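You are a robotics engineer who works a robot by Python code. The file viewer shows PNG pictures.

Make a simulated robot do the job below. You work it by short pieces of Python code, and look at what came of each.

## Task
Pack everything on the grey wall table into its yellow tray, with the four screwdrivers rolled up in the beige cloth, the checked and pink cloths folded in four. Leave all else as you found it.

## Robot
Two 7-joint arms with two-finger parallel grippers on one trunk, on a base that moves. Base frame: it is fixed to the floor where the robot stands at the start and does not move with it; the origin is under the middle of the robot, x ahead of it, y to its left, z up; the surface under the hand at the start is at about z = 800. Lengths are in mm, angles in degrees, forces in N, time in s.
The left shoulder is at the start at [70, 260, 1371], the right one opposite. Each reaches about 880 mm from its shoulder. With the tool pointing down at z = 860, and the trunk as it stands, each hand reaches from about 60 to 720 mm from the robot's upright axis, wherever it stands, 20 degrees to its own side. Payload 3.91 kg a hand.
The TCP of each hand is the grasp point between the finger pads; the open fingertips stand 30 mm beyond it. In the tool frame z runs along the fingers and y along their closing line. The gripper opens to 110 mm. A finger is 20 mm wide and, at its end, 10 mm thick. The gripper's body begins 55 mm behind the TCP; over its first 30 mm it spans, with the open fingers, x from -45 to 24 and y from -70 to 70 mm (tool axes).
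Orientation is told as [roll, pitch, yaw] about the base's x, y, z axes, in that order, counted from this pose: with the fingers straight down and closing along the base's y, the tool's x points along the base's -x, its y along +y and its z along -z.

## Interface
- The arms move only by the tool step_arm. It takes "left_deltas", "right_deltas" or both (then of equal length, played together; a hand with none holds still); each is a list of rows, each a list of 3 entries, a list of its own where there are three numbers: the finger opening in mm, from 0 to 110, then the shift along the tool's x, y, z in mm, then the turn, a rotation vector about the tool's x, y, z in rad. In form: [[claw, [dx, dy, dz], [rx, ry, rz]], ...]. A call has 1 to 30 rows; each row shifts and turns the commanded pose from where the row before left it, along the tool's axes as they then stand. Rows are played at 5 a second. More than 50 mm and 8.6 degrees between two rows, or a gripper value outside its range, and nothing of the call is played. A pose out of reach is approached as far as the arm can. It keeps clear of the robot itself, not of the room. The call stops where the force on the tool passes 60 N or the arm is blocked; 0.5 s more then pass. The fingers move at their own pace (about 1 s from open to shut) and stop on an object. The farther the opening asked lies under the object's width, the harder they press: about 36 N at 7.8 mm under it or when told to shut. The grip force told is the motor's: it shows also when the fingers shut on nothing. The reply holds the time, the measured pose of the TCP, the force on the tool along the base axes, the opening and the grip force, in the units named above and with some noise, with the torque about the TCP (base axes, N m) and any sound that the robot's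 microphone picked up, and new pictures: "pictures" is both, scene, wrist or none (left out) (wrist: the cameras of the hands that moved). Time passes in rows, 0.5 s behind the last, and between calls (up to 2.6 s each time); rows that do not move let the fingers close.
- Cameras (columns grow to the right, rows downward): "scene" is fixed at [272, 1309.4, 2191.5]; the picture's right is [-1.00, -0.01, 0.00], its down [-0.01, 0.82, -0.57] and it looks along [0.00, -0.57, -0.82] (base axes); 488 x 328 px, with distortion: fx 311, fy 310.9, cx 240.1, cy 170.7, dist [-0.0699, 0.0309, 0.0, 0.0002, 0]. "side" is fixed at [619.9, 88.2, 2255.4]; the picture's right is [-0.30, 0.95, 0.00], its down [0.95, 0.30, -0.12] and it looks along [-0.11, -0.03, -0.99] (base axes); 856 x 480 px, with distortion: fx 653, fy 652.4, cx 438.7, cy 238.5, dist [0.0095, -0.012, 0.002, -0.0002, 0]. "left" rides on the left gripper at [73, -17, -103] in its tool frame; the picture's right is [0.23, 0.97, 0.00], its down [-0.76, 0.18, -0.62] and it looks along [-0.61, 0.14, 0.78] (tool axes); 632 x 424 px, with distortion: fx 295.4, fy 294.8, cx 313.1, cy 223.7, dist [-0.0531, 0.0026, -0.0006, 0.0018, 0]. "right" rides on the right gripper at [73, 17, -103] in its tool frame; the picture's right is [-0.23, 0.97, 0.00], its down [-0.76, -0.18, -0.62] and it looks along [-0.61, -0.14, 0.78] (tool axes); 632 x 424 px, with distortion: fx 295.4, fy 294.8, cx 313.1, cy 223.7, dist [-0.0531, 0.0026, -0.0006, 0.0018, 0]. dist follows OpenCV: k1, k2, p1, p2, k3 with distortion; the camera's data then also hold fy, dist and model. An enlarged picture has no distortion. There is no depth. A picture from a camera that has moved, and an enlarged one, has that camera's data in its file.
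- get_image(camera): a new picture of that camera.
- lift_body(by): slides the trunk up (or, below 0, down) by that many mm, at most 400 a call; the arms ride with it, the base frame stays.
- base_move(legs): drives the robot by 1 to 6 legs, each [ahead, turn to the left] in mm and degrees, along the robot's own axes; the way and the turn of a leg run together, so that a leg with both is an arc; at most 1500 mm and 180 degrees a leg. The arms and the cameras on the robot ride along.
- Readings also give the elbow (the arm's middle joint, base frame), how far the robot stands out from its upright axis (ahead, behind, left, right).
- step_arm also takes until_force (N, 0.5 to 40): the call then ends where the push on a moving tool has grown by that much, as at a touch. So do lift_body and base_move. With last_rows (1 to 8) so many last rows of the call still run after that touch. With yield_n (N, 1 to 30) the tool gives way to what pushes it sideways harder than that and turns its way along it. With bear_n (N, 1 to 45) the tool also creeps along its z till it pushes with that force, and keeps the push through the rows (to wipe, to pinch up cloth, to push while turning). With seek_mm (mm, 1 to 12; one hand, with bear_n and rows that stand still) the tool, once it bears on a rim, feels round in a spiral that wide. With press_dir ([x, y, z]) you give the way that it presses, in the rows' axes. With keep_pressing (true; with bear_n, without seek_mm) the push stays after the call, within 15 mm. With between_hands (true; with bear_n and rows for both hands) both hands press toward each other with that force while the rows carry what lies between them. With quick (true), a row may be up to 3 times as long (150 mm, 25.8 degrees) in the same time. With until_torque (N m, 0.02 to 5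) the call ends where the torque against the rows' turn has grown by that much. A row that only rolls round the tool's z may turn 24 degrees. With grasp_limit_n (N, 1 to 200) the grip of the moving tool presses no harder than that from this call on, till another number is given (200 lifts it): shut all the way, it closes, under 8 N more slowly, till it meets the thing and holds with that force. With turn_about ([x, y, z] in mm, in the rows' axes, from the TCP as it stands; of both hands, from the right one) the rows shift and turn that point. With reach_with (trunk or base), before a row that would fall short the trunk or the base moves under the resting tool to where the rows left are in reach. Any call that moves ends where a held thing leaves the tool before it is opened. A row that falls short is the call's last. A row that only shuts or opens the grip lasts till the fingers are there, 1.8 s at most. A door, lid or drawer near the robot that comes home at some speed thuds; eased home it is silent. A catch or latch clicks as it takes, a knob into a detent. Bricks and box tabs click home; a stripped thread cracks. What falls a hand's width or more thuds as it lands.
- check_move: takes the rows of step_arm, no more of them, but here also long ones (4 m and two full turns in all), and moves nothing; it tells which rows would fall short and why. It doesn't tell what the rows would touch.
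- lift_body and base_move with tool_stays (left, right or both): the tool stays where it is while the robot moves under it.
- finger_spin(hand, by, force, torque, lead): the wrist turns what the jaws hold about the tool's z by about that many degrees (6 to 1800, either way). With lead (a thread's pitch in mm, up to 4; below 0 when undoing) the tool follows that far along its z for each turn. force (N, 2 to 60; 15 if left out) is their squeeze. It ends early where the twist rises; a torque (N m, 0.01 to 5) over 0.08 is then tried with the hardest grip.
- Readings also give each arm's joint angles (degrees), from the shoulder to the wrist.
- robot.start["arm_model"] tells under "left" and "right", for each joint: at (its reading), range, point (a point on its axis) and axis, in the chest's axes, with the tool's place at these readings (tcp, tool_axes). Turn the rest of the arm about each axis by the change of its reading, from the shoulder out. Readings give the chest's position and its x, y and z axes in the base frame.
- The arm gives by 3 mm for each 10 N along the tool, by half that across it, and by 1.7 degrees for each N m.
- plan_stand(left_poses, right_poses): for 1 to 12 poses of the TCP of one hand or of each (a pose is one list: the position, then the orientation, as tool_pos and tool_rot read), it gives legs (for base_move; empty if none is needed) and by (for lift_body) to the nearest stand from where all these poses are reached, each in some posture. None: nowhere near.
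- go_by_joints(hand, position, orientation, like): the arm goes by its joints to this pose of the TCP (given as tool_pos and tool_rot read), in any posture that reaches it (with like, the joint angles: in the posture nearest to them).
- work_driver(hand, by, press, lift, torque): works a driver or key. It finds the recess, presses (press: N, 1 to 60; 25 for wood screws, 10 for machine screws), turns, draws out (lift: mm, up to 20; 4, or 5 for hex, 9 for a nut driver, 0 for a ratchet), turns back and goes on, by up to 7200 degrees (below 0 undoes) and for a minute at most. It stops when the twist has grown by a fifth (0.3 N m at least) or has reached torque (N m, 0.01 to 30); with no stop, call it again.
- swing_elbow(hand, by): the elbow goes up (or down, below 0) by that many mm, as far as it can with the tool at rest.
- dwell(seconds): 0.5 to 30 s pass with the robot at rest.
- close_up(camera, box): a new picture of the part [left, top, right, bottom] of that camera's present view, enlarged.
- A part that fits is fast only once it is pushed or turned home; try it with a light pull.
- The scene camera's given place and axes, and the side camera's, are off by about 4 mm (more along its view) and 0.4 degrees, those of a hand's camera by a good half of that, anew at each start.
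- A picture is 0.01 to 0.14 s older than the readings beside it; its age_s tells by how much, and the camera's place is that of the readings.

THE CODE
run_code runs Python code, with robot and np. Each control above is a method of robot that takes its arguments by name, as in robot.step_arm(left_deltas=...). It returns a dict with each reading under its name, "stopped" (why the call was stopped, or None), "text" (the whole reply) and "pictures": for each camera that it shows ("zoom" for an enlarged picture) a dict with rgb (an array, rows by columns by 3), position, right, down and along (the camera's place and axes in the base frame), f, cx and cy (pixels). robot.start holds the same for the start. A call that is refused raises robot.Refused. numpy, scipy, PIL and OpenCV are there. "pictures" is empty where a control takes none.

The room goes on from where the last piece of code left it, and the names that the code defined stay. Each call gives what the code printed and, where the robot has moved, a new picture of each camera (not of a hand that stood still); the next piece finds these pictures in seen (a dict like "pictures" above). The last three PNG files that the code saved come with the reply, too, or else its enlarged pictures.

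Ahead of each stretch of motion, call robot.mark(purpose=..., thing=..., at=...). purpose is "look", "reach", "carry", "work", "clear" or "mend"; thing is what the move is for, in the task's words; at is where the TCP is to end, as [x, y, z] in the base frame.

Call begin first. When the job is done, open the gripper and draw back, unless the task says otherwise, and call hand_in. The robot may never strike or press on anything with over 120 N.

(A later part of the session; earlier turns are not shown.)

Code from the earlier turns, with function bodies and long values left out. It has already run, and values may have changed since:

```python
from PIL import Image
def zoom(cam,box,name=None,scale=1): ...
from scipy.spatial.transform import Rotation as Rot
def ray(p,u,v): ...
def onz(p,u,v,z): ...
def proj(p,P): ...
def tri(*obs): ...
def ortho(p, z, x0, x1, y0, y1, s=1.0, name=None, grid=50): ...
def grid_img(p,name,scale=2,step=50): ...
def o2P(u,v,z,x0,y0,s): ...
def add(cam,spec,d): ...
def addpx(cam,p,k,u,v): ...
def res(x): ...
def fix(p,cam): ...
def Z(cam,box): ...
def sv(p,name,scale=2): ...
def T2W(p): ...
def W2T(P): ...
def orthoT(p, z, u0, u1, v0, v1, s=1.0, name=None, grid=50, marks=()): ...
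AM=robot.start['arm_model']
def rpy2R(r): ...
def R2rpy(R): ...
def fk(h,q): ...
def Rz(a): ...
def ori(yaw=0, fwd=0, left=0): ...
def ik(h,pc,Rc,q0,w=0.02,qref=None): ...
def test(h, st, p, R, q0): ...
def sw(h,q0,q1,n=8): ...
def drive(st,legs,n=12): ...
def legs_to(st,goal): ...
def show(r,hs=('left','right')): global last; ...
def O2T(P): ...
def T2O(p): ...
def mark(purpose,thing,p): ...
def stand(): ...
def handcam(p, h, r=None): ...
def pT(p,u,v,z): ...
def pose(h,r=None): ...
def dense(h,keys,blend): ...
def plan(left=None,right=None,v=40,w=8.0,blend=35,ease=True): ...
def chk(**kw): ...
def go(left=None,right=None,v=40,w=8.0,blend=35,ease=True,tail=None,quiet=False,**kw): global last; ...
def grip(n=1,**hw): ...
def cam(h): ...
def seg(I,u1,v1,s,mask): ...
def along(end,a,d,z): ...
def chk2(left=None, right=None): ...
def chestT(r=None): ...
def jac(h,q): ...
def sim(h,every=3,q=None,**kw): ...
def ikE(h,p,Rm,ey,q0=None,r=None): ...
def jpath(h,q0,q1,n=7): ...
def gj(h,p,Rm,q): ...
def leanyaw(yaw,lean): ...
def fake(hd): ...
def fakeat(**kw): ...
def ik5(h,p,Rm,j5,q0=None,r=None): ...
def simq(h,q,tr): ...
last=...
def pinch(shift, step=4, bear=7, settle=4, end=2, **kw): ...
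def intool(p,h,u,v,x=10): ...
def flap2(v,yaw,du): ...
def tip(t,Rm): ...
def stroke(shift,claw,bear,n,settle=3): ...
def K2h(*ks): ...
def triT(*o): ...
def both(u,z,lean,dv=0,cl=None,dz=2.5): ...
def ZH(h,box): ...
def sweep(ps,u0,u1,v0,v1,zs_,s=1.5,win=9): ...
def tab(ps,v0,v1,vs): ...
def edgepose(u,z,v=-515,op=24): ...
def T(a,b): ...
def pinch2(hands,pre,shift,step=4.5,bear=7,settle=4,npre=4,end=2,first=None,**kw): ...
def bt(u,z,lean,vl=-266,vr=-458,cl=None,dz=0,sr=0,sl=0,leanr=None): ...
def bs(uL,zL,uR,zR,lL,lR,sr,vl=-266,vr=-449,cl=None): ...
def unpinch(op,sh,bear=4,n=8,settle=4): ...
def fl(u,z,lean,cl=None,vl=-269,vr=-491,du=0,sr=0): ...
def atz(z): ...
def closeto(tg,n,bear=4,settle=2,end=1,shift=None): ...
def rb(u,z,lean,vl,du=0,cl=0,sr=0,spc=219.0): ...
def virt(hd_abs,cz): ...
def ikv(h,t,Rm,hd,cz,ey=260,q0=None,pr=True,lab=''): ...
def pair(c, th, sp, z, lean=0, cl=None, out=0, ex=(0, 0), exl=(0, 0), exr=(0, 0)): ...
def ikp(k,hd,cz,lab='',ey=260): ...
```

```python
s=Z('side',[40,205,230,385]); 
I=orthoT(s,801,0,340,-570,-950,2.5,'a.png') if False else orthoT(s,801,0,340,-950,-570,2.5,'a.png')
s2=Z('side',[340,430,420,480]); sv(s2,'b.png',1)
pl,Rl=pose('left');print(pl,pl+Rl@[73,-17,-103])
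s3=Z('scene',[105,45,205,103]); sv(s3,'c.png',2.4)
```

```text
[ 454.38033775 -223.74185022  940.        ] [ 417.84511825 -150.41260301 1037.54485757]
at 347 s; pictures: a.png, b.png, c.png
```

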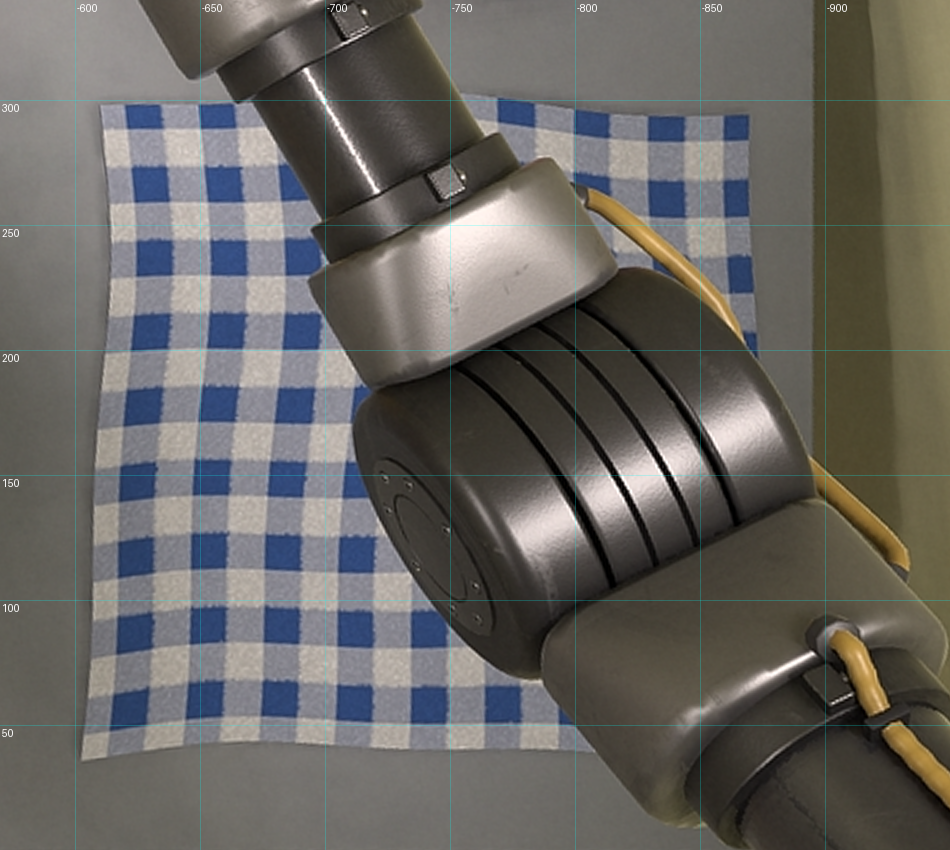

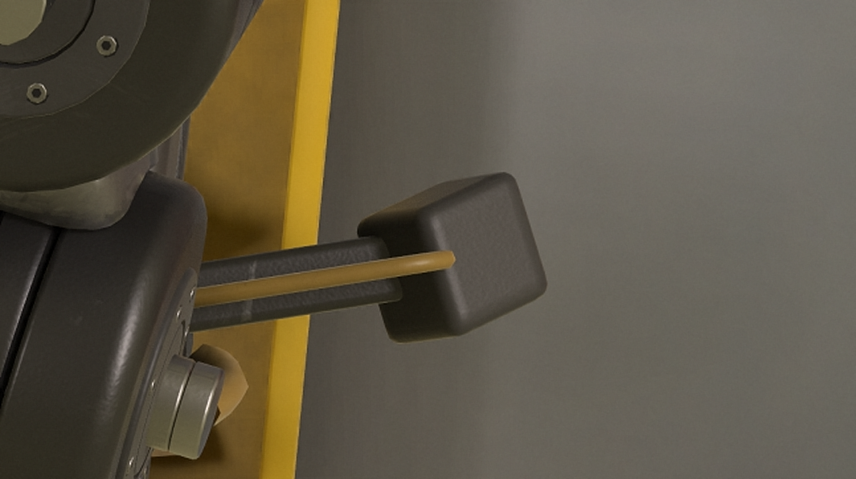

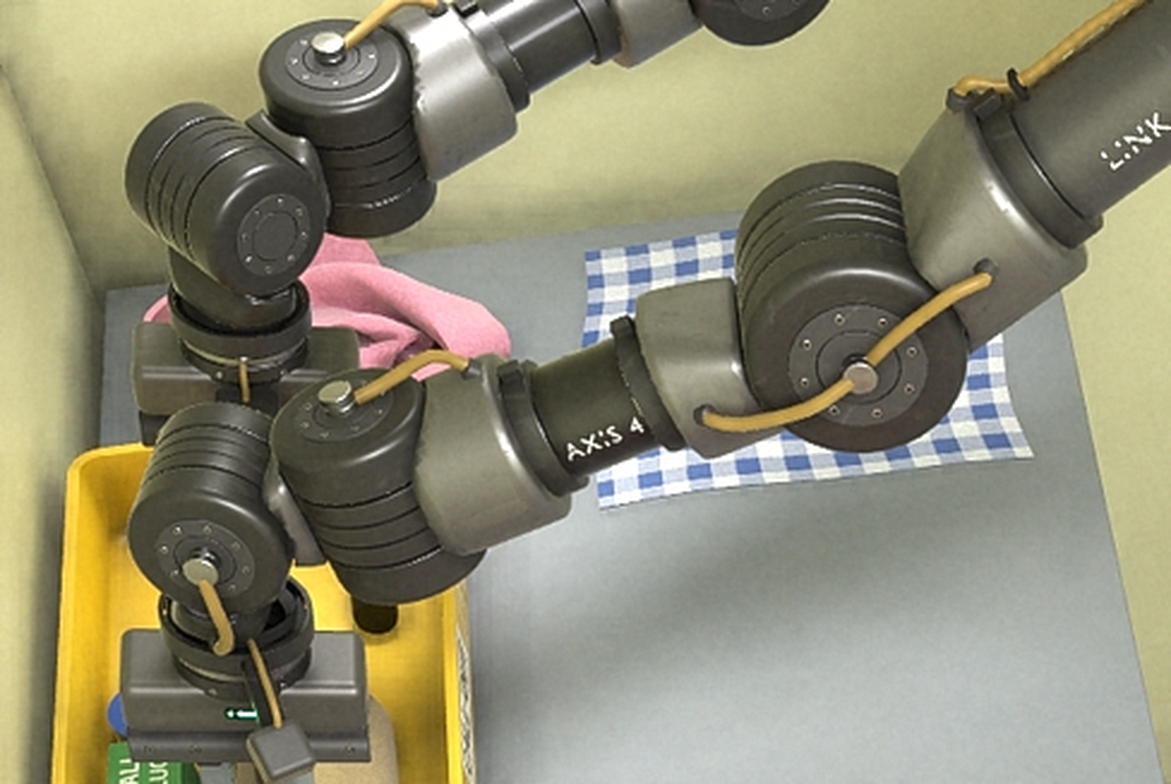

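```python
for px in [(547,285),(512,172),(358,225)]: print(pT(s2,*px,1050))
def chkv(hd,dz=0,left=None,right=None,pre=None):
    # check keys as if the base stood at heading hd and the trunk dz higher (long straight rows)
    d=hd-stand()[2];c=np.r_[stand()[:2],0];M=Rz(-d);a={}
    for h,K in(('left',left),('right',right)):
        if K: a[h]=[(c+M@(np.array(k[0])-c)-[0,0,dz],M@k[1]) for k in K]
    chk2(**a)
def P1(z,lean=0,cl=None,du=0):
    Rl,Rq=ori(-90,lean),ori(90,lean)
    return dict(left=(tip([170.5+du,-645,z],Rl)[0],Rl,cl),right=(tip([166.5+du,-822,z],Rq)[0],Rq,cl))
for hd in(-12,-18,-24):
    print(hd);chkv(hd,20,**K2h(P1(860,8,du=60),P1(802),P1(870,12),P1(930,25,du=10)))
```

```text
[ 418.5 -123.3 1050. ]
[ 398.8 -131.7 1050. ]
[ 410.7 -159.2 1050. ]
-12
left hand would fall short: row 2 (row 2: the arm would meet the robot's body; short by 9.0 mm and 1.0 degrees; another posture of the arm reaches the last pose; with reach_with the robot looks for a place from which the rows are in reach)
-18
left hand would fall short: row 3 (row 3: the arm would meet the robot's body; short by 23.0 mm and 4.0 degrees; another posture of the arm reaches the last pose; with reach_with the robot looks for a place from which the rows are in reach)
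-24
left hand would fall short: row 4 (row 4: the arm would meet the robot's body; short by 10.0 mm and 2.0 degrees; another posture of the arm reaches the last pose; with reach_with the robot looks for a place from which the rows are in reach)
at 347 s; pictures: scene, side
```

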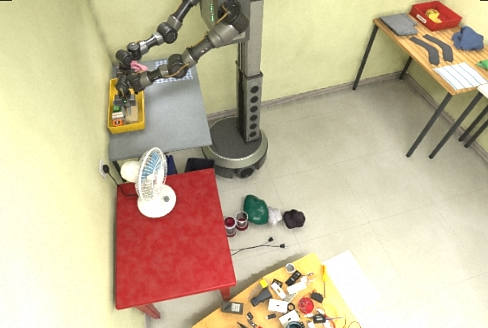

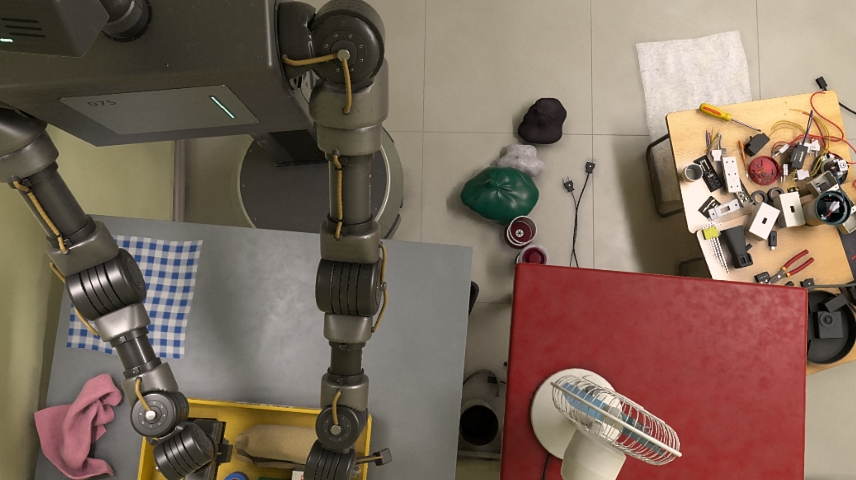

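```python
def P1(z,lean=0,cl=None,du=0,dv=0,sl=0,sr=0,dul=0):
    Rl,Rq=ori(-90,lean,sl),ori(90,lean,sr)
    return dict(left=(tip([170.5+du+dul,-645+dv,z],Rl)[0],Rl,cl),right=(tip([166.5+du,-822+dv,z],Rq)[0],Rq,cl))
for hd in(-20,-26):
  for lab,ks in (('a',[P1(870,15,sl=-5),P1(928,30,du=20,sl=-8)]),('b',[P1(870,14,du=25),P1(928,27,du=60)]),('c',[P1(870,14,du=25,dv=15),P1(928,27,du=60,dv=50)])):
    print(hd,lab);chkv(hd,22,**K2h(P1(850,6,du=40),P1(802),*ks))
```

```text
-20 a
every row is in reach
-20 b
every row is in reach
-20 c
every row is in reach
-26 a
every row is in reach
-26 b
every row is in reach
-26 c
every row is in reach
at 347 s; pictures: scene, side
```

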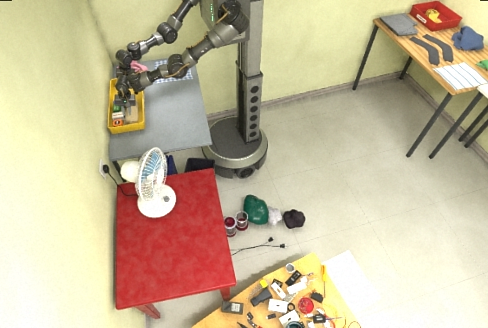

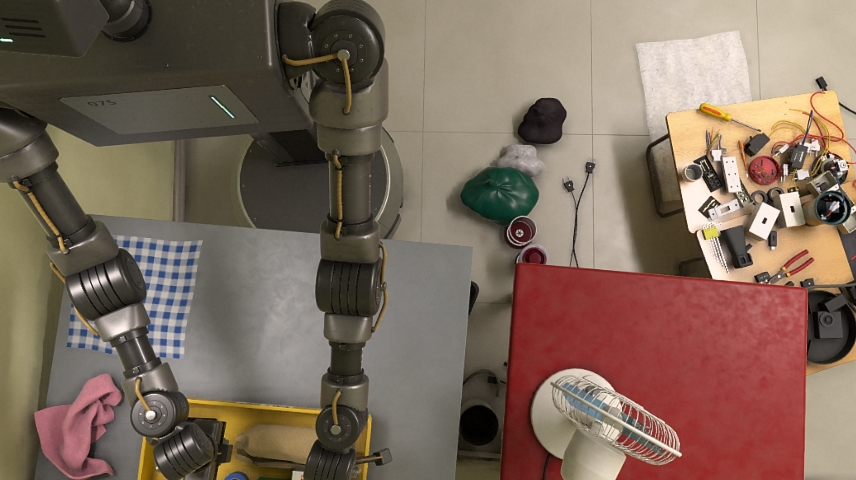

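```python
th=42;d=np.array([np.cos(np.radians(th)),np.sin(np.radians(th))]);C=np.array([188,-510.]);F=C-51*d
for hd in (0,5):
    print('hd',hd)
    ks=[pair((285,-545),22,177,928,27),pair(F+150*d,th,177,926,22,ex=(6,-6)),pair(F+100*d,th,177,903,22,ex=(6,-6)),pair(F,th,177,808,28),pair(F-10*d,th,177,835,20),
        pair(C,th-90,113,830,0),pair(C,th-90,113,802,0),pair(C+[20,0],th-90,113,870,0,ex=(13,0)),pair(C+[60,0],th-80,113,928,0,ex=(25,0)),pair((330,-560),0,113,990,30)]
    chkv(hd,22,**K2h(*ks))
    ks=[pair((420,-567),0,113,990,40),pair((568,-567),0,113,940,36),pair((548,-567),0,113,903,30),pair((460,-567),0,113,812,14)]
    for dz in(-100,-120): chkv(hd-3,dz,**K2h(*ks))
```

```text
hd 0
every row is in reach
every row is in reach
every row is in reach
hd 5
every row is in reach
left hand would fall short: row 2, 3, 4 (row 2: joint 2 at its end (1 is at the shoulder); short by 5.0 mm and 0.0 degrees; the last pose is in reach with the trunk moved by -250.0 mm; with reach_with the robot looks for a place from which the rows are in reach)
left hand would fall short: row 3, 4 (row 3: the arm would meet the robot's body; short by 32.0 mm and 5.0 degrees; the last pose is in reach with the trunk moved by -250.0 mm; with reach_with the robot looks for a place from which the rows are in reach)
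at 347 s; pictures: scene, side
```

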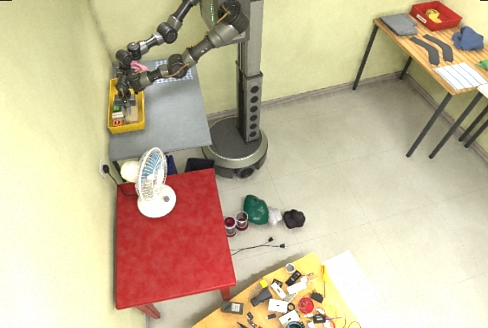

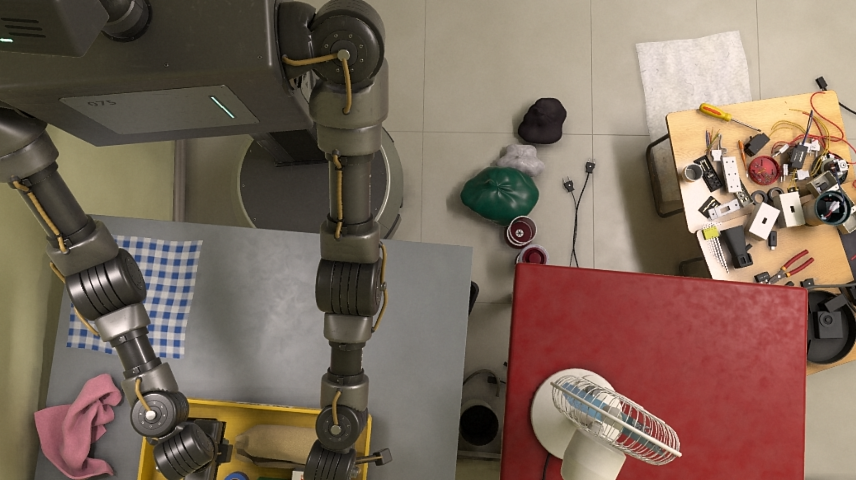

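```python
def turned(k,d):
    c=np.r_[stand()[:2],0];M=Rz(d)
    return {h:(c+M@(np.array(v[0])-c),M@v[1],v[2]) for h,v in k.items()}
dturn=-22-stand()[2];print(dturn)
kpre=turned(P1(858,8,32,du=22),-dturn);print({h:kpre[h][0].round() for h in kpre})
pl,Rl=pose('left');pr,Rr_=pose('right')
k1=dict(left=(pl+[-115,-70,-8],ori(-76,12),28),right=(pr+[-95,-40,-8],ori(104,12),28))
K=K2h(k1,kpre)
chk(**K,v=45)
mark('reach','checked cloth',[168,-733,832])
go(**K,v=45)
s=Z('side',[40,205,230,385]); I=orthoT(s,801,0,340,-950,-570,2.5,'a.png')
s2=Z('side',[130,380,390,480]); sv(s2,'b.png',1.3)
```

```text
-31.518345919118616
{'left': array([ 208., -404.,  888.]), 'right': array([ 297., -557.,  888.])}
rows 8
every row is in reach
t 349.5 stopped None base [344.2, -415.8, 22.2] chestz 1403.7
  left T [ 206.7 -404.4  888.9] rot [8.1, 0.1, -45.9] F [0.2, 0.4, 0.0] w 31.6 g 0.2 elb [ -73. -247. 1048.] q [ 16.  -4. -45.  87.   8. -98. -31.]
  right T [ 297.3 -557.5  888.2] rot [-8.2, -0.2, 134.4] F [0.0, 0.1, -0.1] w 30.9 g 0.0 elb [  -8. -676. 1044.] q [ 13.  -6.  -2.  88. -32. -94. -78.]
  > left joints allow a turn about the tool's z of: [110.0, -260.0]
  > right joints allow a turn about the tool's z of: [340.0, -130.0]
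  rows 8 err {'left': array([-0.9,  0.1,  1.2]), 'right': array([ 0.6, -0.1,  0.5])}
at 350 s; pictures: scene, right, left, side, a.png, b.png
```

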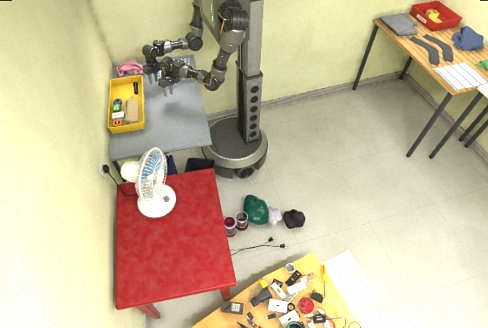

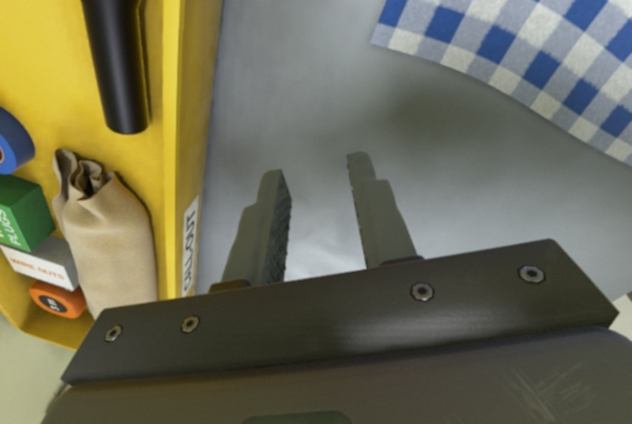

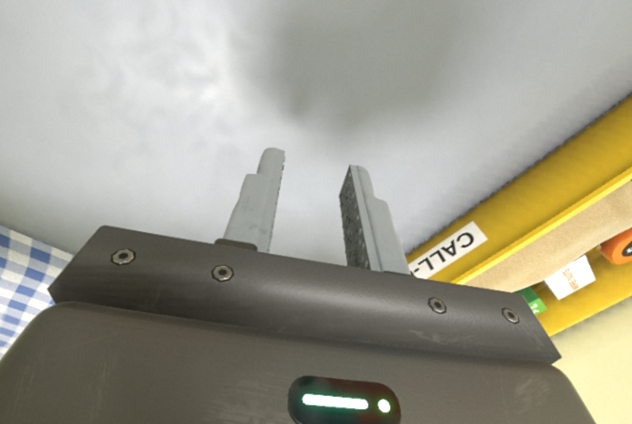

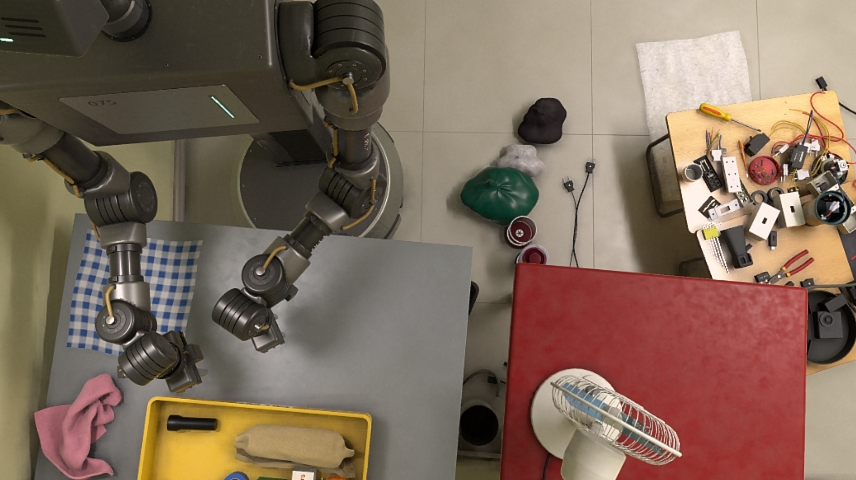

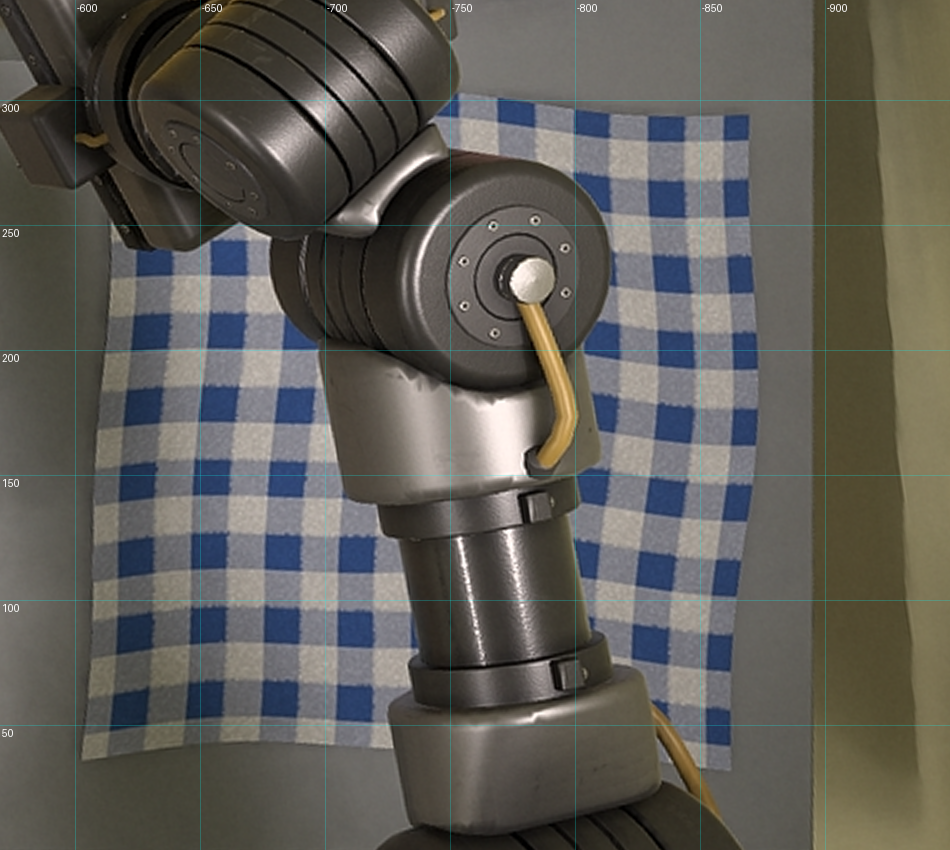

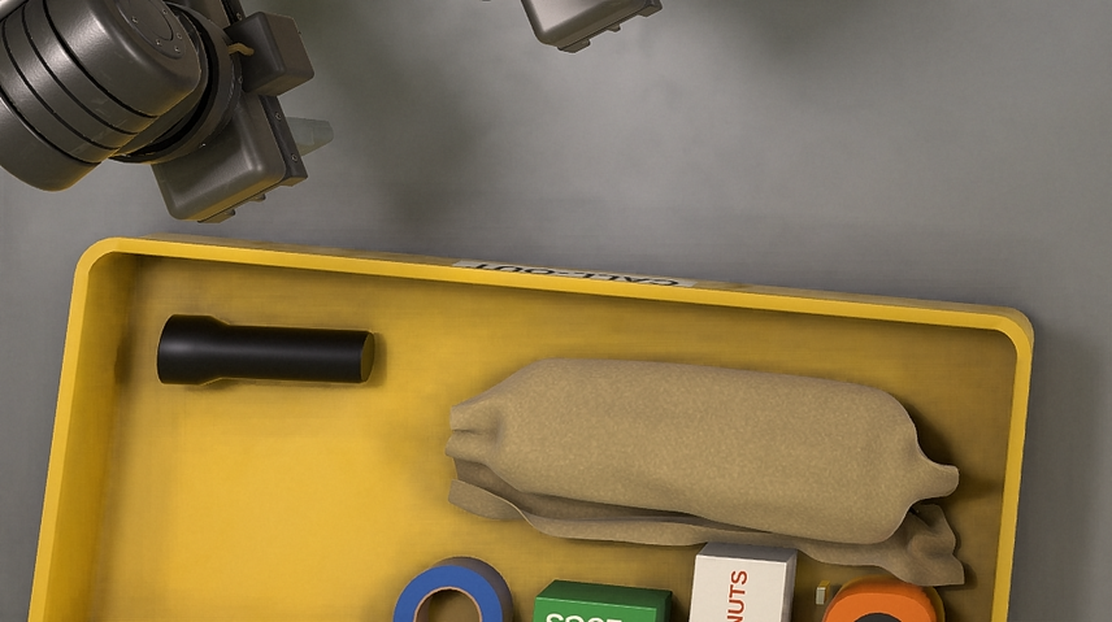

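```python
show(robot.base_move(legs=[[0,round(dturn,1)]]))
print(stand())
a=cam('left');b=cam('right')
I1=orthoT(a,801,90,250,-740,-580,3,None,grid=20);I2=orthoT(b,801,90,250,-900,-740,3,None,grid=20)
W=Image.new('RGB',(I1.width*2+10,I1.height));W.paste(I1,(0,0));W.paste(I2,(I1.width+10,0));W.save('a.png')
```

```text
t 351.6 stopped None base [343.4, -412.7, -8.8] chestz 1403.7
  left T [ 188.3 -641.1  889.1] rot [8.0, 0.1, -77.2] F [0.4, 0.2, 0.2] w 31.6 g 0.0 elb [  30. -361. 1048.] q [ 16.  -4. -45.  87.   7. -98. -31.]
  right T [ 185.1 -819.5  887.9] rot [-8.1, -0.2, 103.1] F [0.1, 0.1, -0.3] w 30.9 g 0.0 elb [-137. -763. 1044.] q [ 13.  -6.  -2.  88. -32. -94. -77.]
[-228.37673075 -487.4876851   -21.48165408]
at 352 s; pictures: scene, right, left, side, a.png
```

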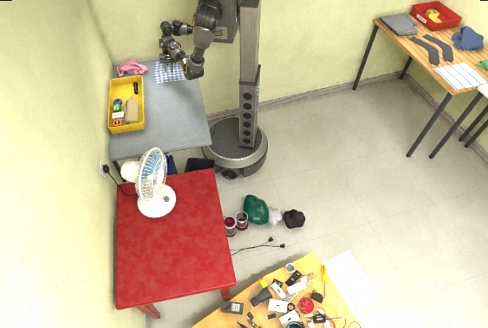

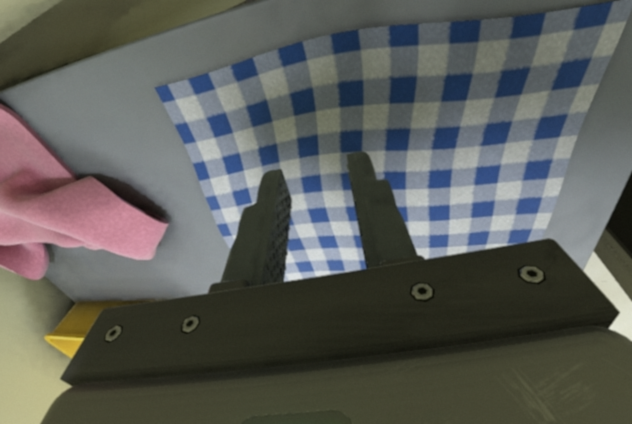

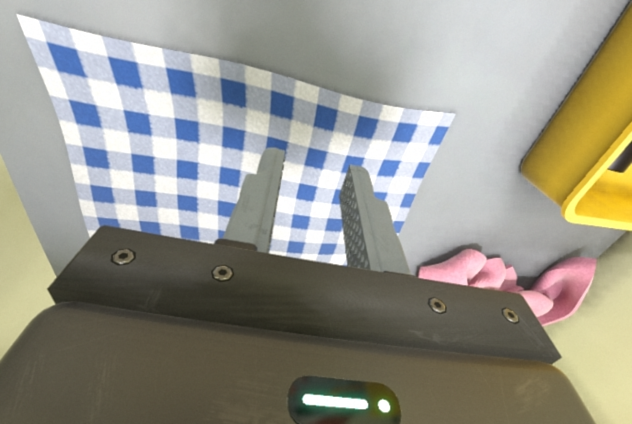

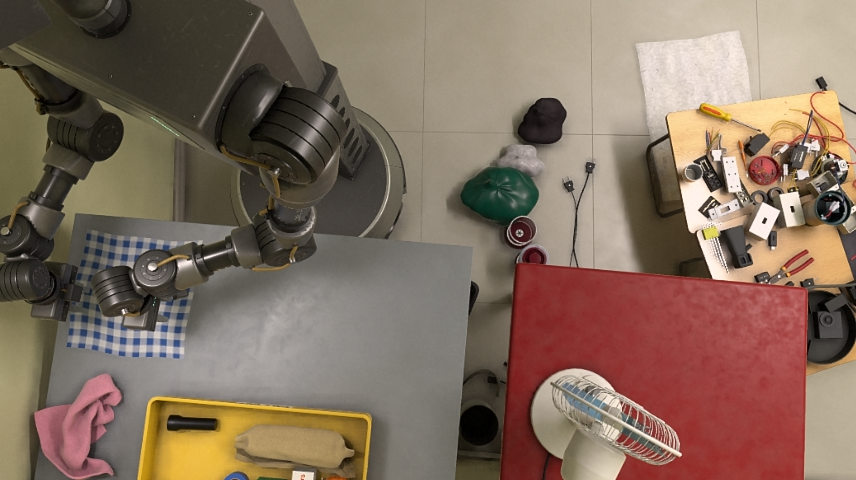

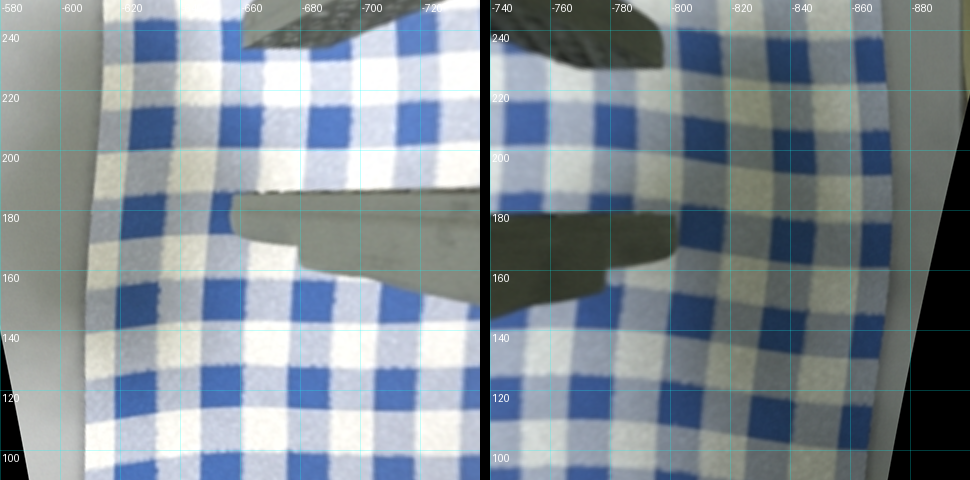

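```python
def P1(z,lean=0,cl=None,du=0,dv=0,sl=0,sr=0,dul=0):
    Rl,Rq=ori(-91,lean,sl),ori(88,lean,sr)
    return dict(left=(tip([170.8+du+dul,-651+dv,z],Rl)[0],Rl,cl),right=(tip([164+du,-824+dv,z],Rq)[0],Rq,cl))
go(**K2h(P1(820,1,32,du=1),P1(804,0,32)),v=[22,9],blend=10)
mark('work','checked cloth',[168,-737,832])
pinch({'left':(0,0,0),'right':(0,0,0)},step=4,bear=7,end=3)
show(robot.lift_body(by=22))
a=ZH('left',[170,70,490,310]);b=ZH('right',[170,70,490,310])
sv(a,'a.png',1.1);sv(b,'b.png',1.1)
s=Z('side',[40,205,230,385]); I=orthoT(s,801,0,340,-950,-570,2.5,'c.png')
```

```text
t 352.6 stopped None base [343.4, -412.7, -8.8] chestz 1403.7
  left T [ 176.6 -648.1  862.6] rot [3.3, 0.0, -78.2] F [0.6, 0.2, 0.1] w 31.6 g 0.0 elb [  12. -378. 1048.] q [ 14.  -7. -40.  81.   6. -95. -35.]
  right T [ 164.7 -824.3  846.4] rot [-1.0, -0.2, 100.6] F [-0.1, 0.1, -0.3] w 30.9 g 0.0 elb [-138. -777. 1044.] q [ 13.  -3.  -4.  81. -30. -94. -74.]
  > left hand out of reach, approached as far as the arm can: row 3 (row 3: the arm would meet the robot's body; short by 15.0 mm and 2.0 degrees)
  > left joints allow a turn about the tool's z of: [20.0, -10.0]
  > right joints allow a turn about the tool's z of: [240.0, -150.0]
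  rows 5 err {'left': array([ 5.8,  2.9, 28.6]), 'right': array([ 0.7, -0.3, 12.4])}
t 357.4 stopped None base [343.4, -412.7, -8.8] chestz 1403.7
  left T [ 177.6 -648.2  831.4] rot [3.3, 0.0, -77.8] F [-0.8, 1.5, 7.2] w 0.0 g 28.0 elb [  11. -382. 1049.] q [ 14.  -8. -39.  75.   6. -89. -35.]
  right T [ 164.5 -824.6  831.9] rot [-0.9, 0.2, 100.7] F [-0.3, -0.2, 5.9] w 0.0 g 28.3 elb [-138. -786. 1044.] q [ 14.  -2.  -6.  77. -29. -91. -73.]
  > left joints allow a turn about the tool's z of: [280.0, 0.0]
  > right joints allow a turn about the tool's z of: [180.0, -230.0]
t 358.4 stopped None base [343.4, -412.7, -8.8] chestz 1426.1
  left T [ 178.6 -648.4  850.1] rot [3.3, 0.0, -77.7] F [0.7, 0.2, 0.3] w 0.0 g 28.1 elb [  11. -381. 1071.] q [ 14.  -8. -39.  74.   4. -88. -33.]
  right T [ 165.  -825.   850.2] rot [-0.8, 0.1, 100.6] F [0.2, 0.1, -0.2] w 0.0 g 27.7 elb [-138. -786. 1067.] q [ 14.  -2.  -7.  77. -29. -90. -74.]
at 358 s; pictures: scene, right, left, side, a.png, b.png, c.png
```

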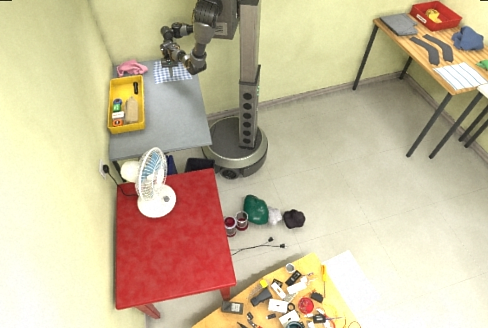

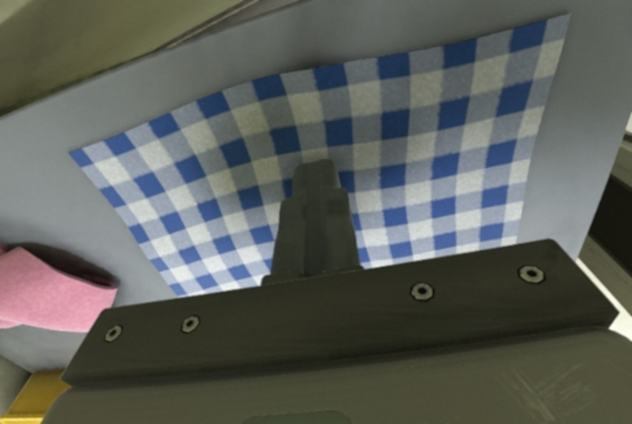

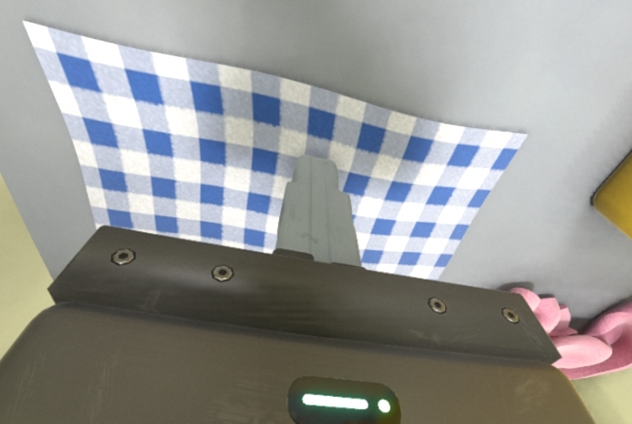

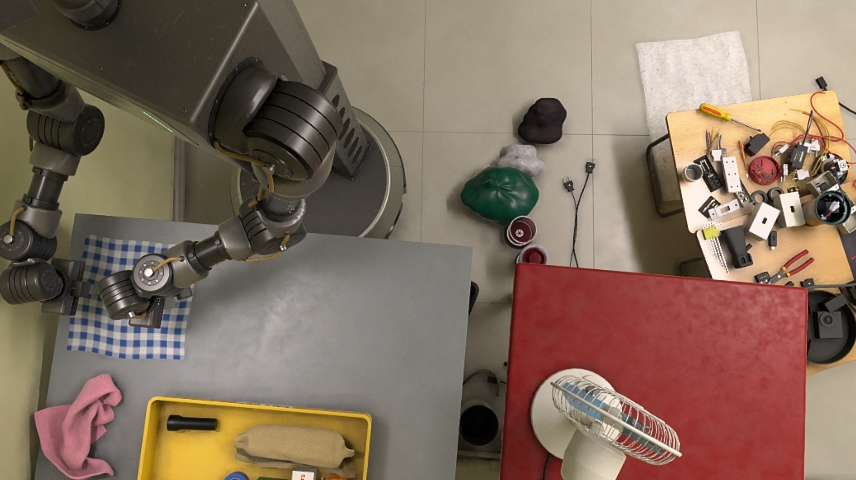

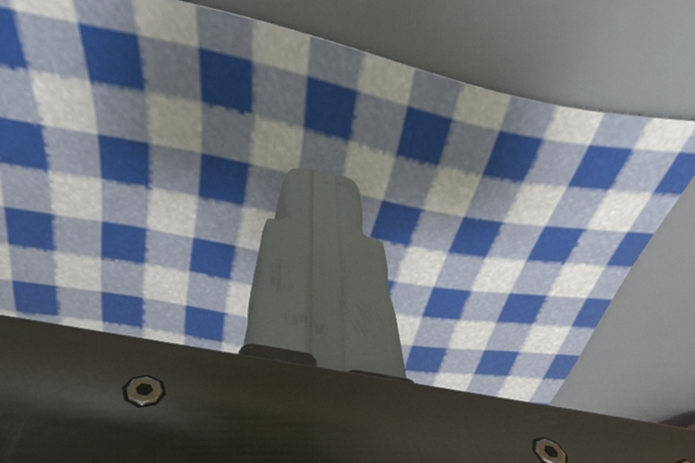

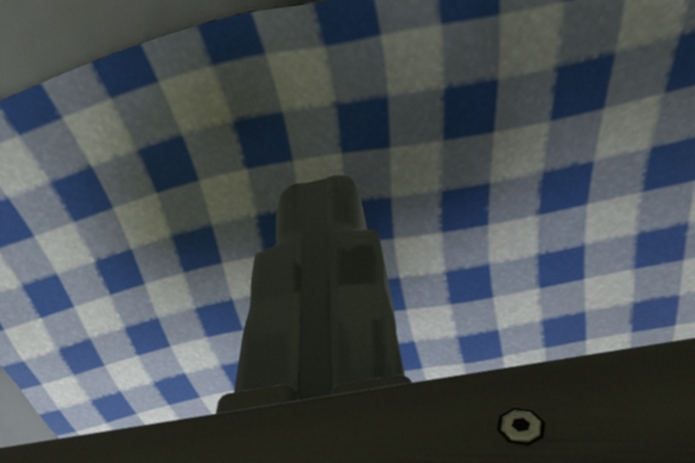

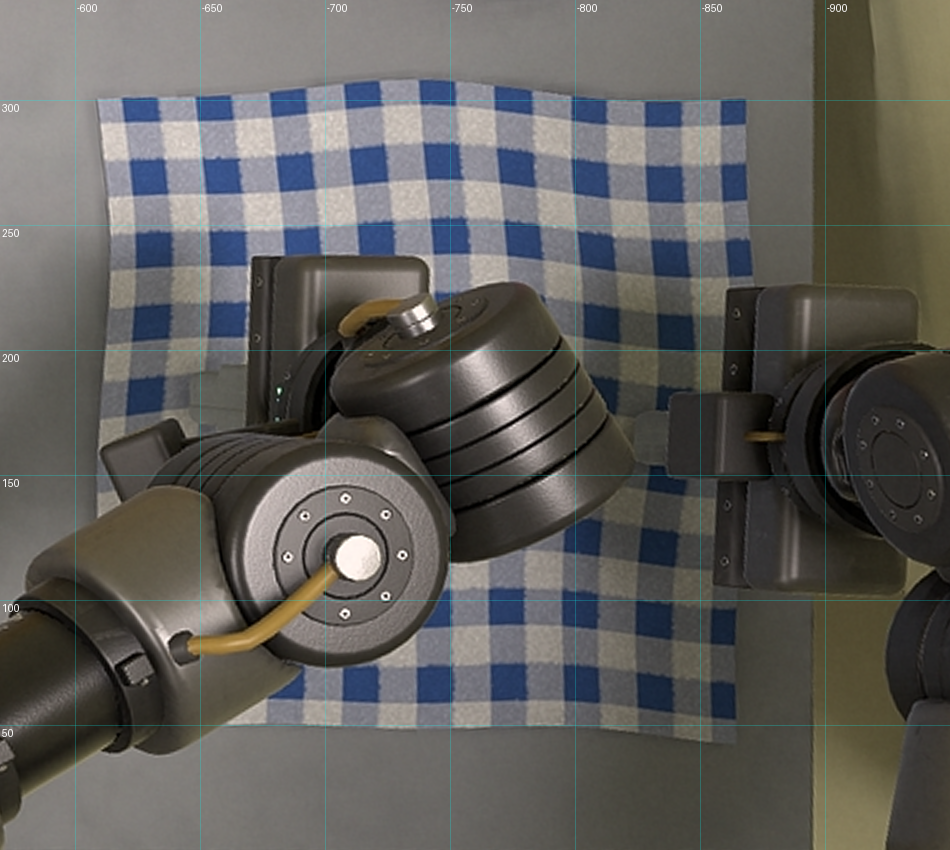

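```python
_go=go
def go(*a,**k):
    r=_go(*a,**k)
    if 'out of reach' in r['text']: raise RuntimeError('fell short: '+[l for l in r['text'].split('\n') if 'out of reach' in l][0])
    return r
a=cam('left');b=cam('right')
I1=orthoT(a,801,90,250,-740,-580,3,None,grid=10);I2=orthoT(b,801,90,250,-900,-740,3,None,grid=10)
W=Image.new('RGB',(I1.width*2+10,I1.height));W.paste(I1,(0,0));W.paste(I2,(I1.width+10,0));W.save('a.png')
def P1(z,lean=0,cl=None,du=0,dv=0,sl=0,sr=0,dul=0):
    Rl,Rq=ori(-91.5,lean,sl),ori(88.5,lean,sr)
    return dict(left=(tip([175.5+du+dul,-649+dv,z],Rl)[0],Rl,cl),right=(tip([171.5+du,-823+dv,z],Rq)[0],Rq,cl))
chk(**K2h(P1(814,0,34),P1(804,0,34)),v=8)
chk(**K2h(P1(814,0,34),P1(802,0,34),P1(830,8,0,du=8),P1(870,18,0,du=25),P1(928,30,0,du=60)),v=20)
```

```text
rows 4
every row is in reach
rows 10
every row is in reach
at 358 s; pictures: scene, side, a.png
```

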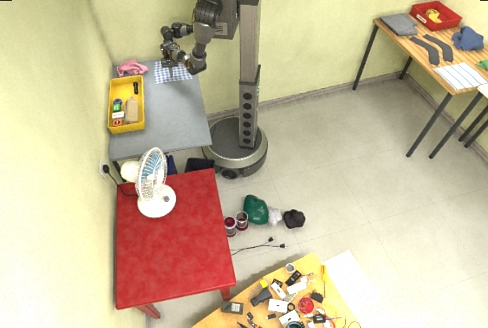

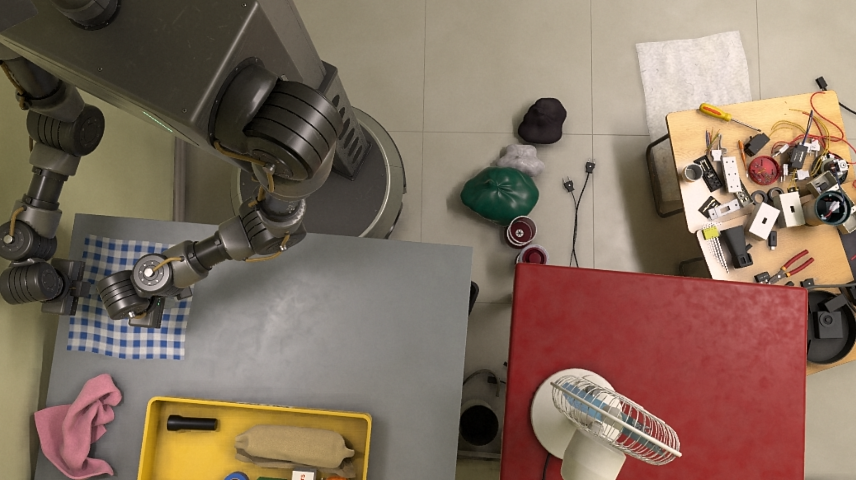

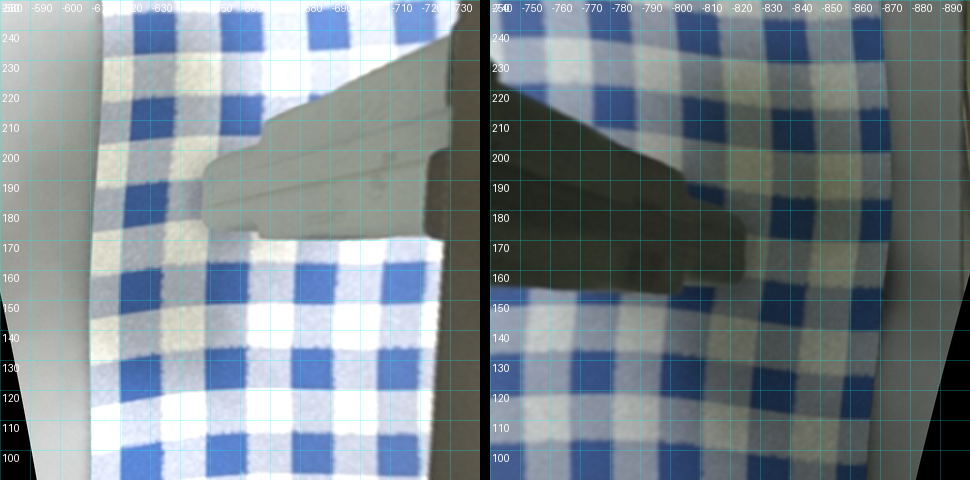

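```python
mark('mend','checked cloth',[174,-736,832])
go(**K2h(P1(815,0,36),P1(803.5,0,36)),v=[3,6],blend=0)
assert last['left_gripper_width']>33 and last['right_gripper_width']>33
mark('work','checked cloth',[174,-736,832])
pinch({'left':(0,0,0),'right':(0,0,0)},step=4,bear=7,end=3)
a=ZH('left',[170,70,490,310]);b=ZH('right',[170,70,490,310])
sv(a,'a.png',1.1);sv(b,'b.png',1.1)
s=Z('side',[40,205,230,385]); I=orthoT(s,801,0,340,-950,-570,2.5,'c.png')
```

```text
t 361.0 stopped None base [343.4, -412.7, -8.8] chestz 1426.1
  left T [ 174.6 -648.5  834.2] rot [0.1, 0.0, -78.8] F [0.6, 0.2, 0.4] w 36.0 g 0.0 elb [  35. -386. 1079.] q [ 17.  -8. -32.  67. -33. -85.  -5.]
  right T [ 171.1 -821.8  833.4] rot [-0.3, 0.0, 101.1] F [0.2, 0.2, -0.1] w 36.0 g 0.1 elb [-130. -794. 1070.] q [ 16.  -1. -10.  71. -28. -86. -73.]
  > left joints allow a turn about the tool's z of: [280.0, 0.0]
  > right joints allow a turn about the tool's z of: [150.0, -220.0]
  rows 6 err {'left': array([-0.9,  0.5,  0.7]), 'right': array([-0.4,  1.2, -0.1])}
t 369.3 stopped None base [343.4, -412.7, -8.8] chestz 1426.0
  left T [ 175.1 -649.4  831.1] rot [0.3, 0.1, -79.1] F [1.5, -0.5, 6.4] w 2.4 g 17.9 elb [  38. -388. 1080.] q [ 18.  -8. -33.  66. -32. -84.  -5.]
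  right T [ 171.8 -821.6  831.9] rot [-0.3, -0.1, 101.4] F [0.1, 2.0, 6.3] w 2.4 g 9.7 elb [-128. -795. 1071.] q [ 16.  -1. -10.  70. -28. -86. -73.]
  > left joints allow a turn about the tool's z of: [280.0, 0.0]
  > right joints allow a turn about the tool's z of: [140.0, -220.0]
at 369 s; pictures: scene, right, left, side, a.png, b.png, c.png
```

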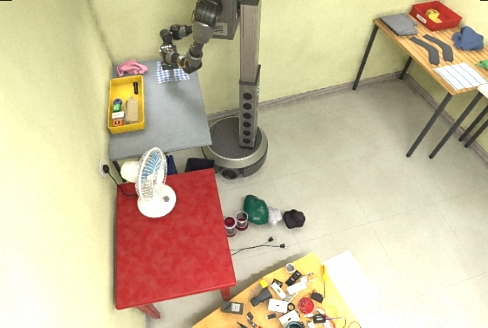

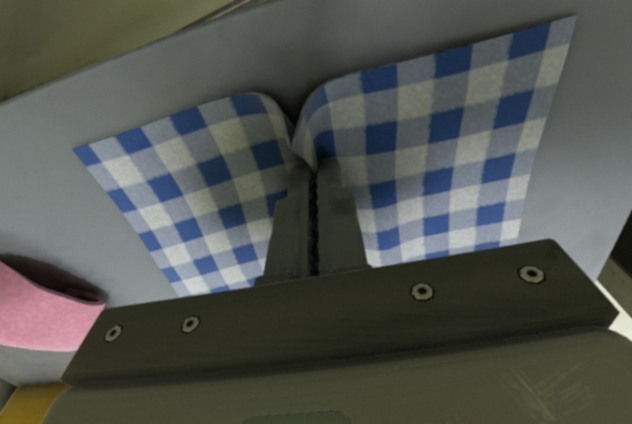

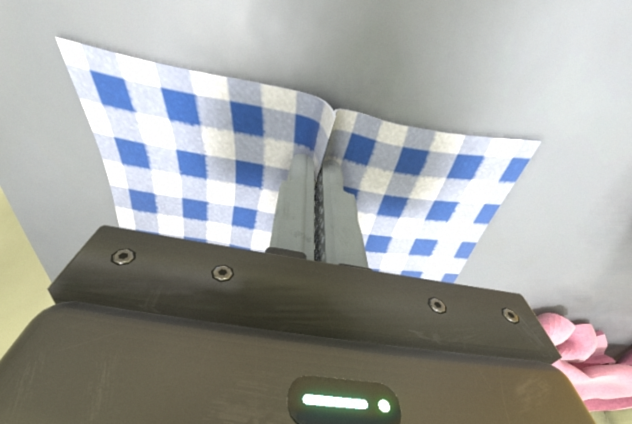

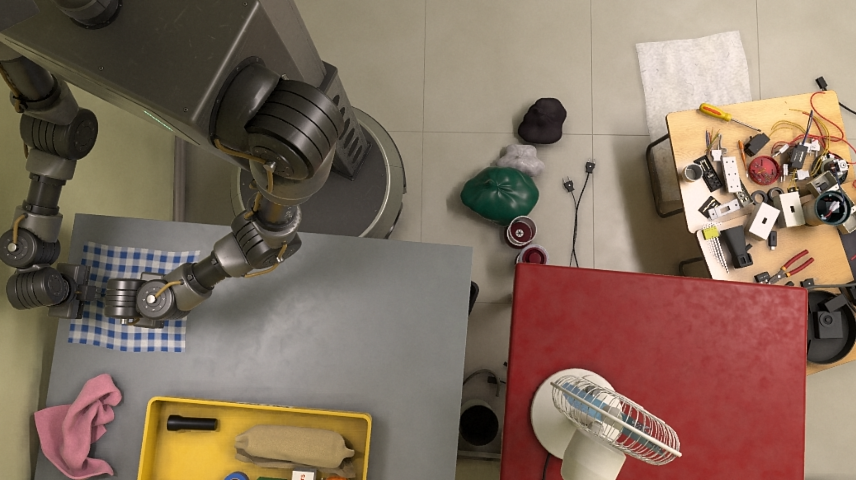

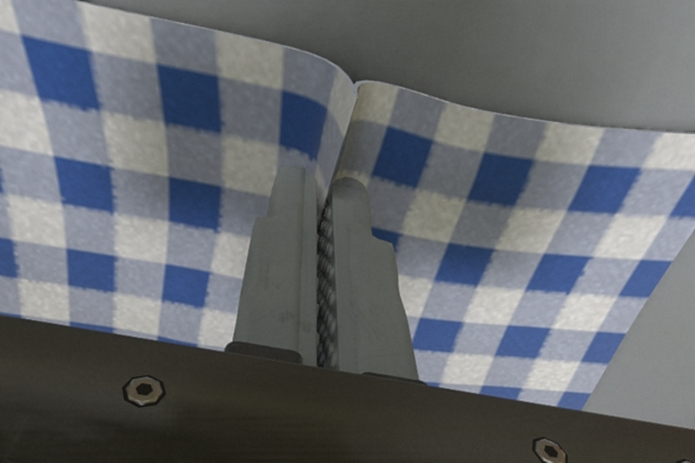

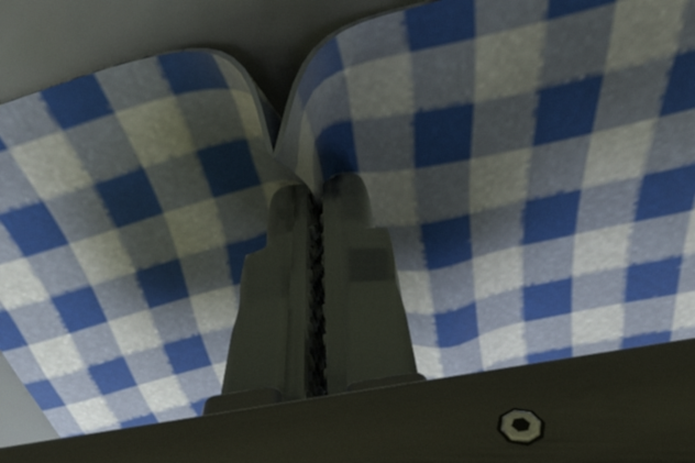

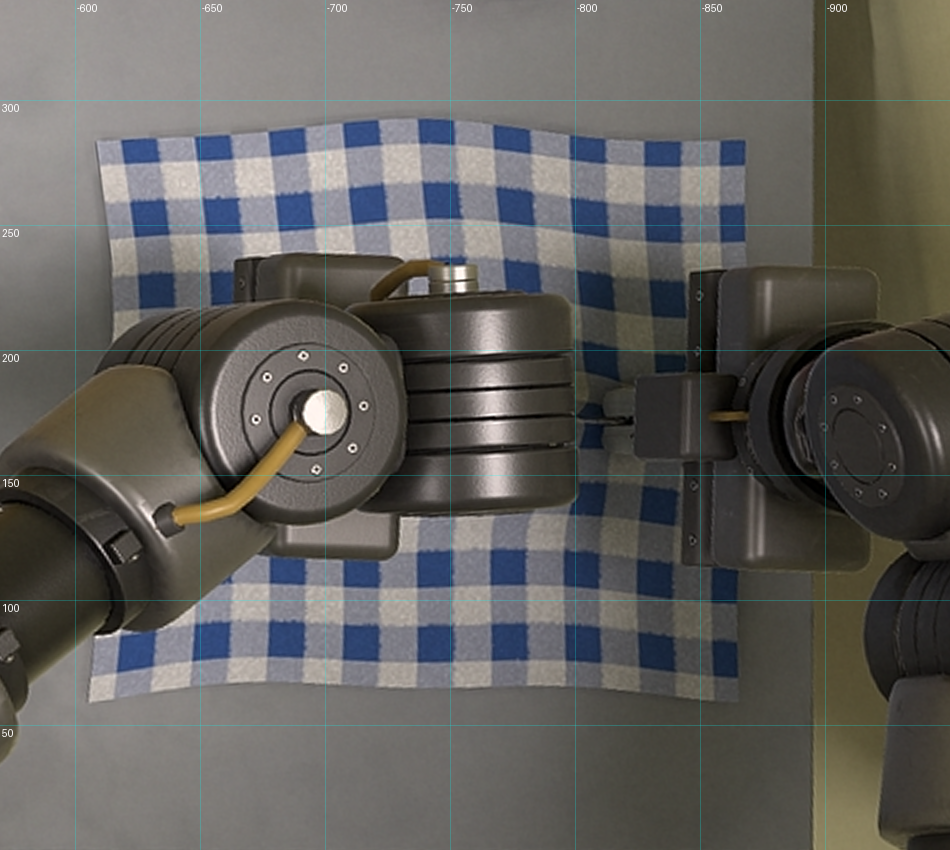

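```python
K=K2h(P1(812,1,0,du=0),P1(840,10,0,du=10,dv=3),P1(880,20,0,du=30,dv=10),P1(932,30,0,du=60,dv=25))
chk(**K,v=[5,14,20,20])
mark('work','checked cloth',[220,-712,958])
go(**K,v=[5,14,20,20],tail=[0,0,0])
a=ZH('left',[130,40,530,340]);b=ZH('right',[130,40,530,340])
sv(a,'a.png',1.0);sv(b,'b.png',1.0)
s=Z('scene',[135,35,205,95]); sv(s,'c.png',2.2)
```

```text
rows 11
every row is in reach
t 372.5 stopped None base [343.4, -412.7, -8.8] chestz 1426.1
  left T [ 220.9 -623.1  954.7] rot [29.5, 0.4, -78.6] F [0.4, -2.6, 0.2] w 2.4 g 17.7 elb [ 104. -320. 1091.] q [ 25.   7. -58.  96. -26. -99.  12.]
  right T [ 216.7 -797.8  953.9] rot [-29.5, -1.1, 101.4] F [-0.9, 3.4, -0.1] w 2.4 g 10.2 elb [-172. -774. 1056.] q [  8.  -2.  -9. 100. -30. -78. -70.]
  > left joints allow a turn about the tool's z of: [220.0, -220.0]
  > right joints allow a turn about the tool's z of: [70.0, -230.0]
  rows 14 err {'left': array([ 0.4,  0.9, -3.3]), 'right': array([ 0.2,  0.2, -4.1])}
at 373 s; pictures: scene, right, left, side, a.png, b.png, c.png
```

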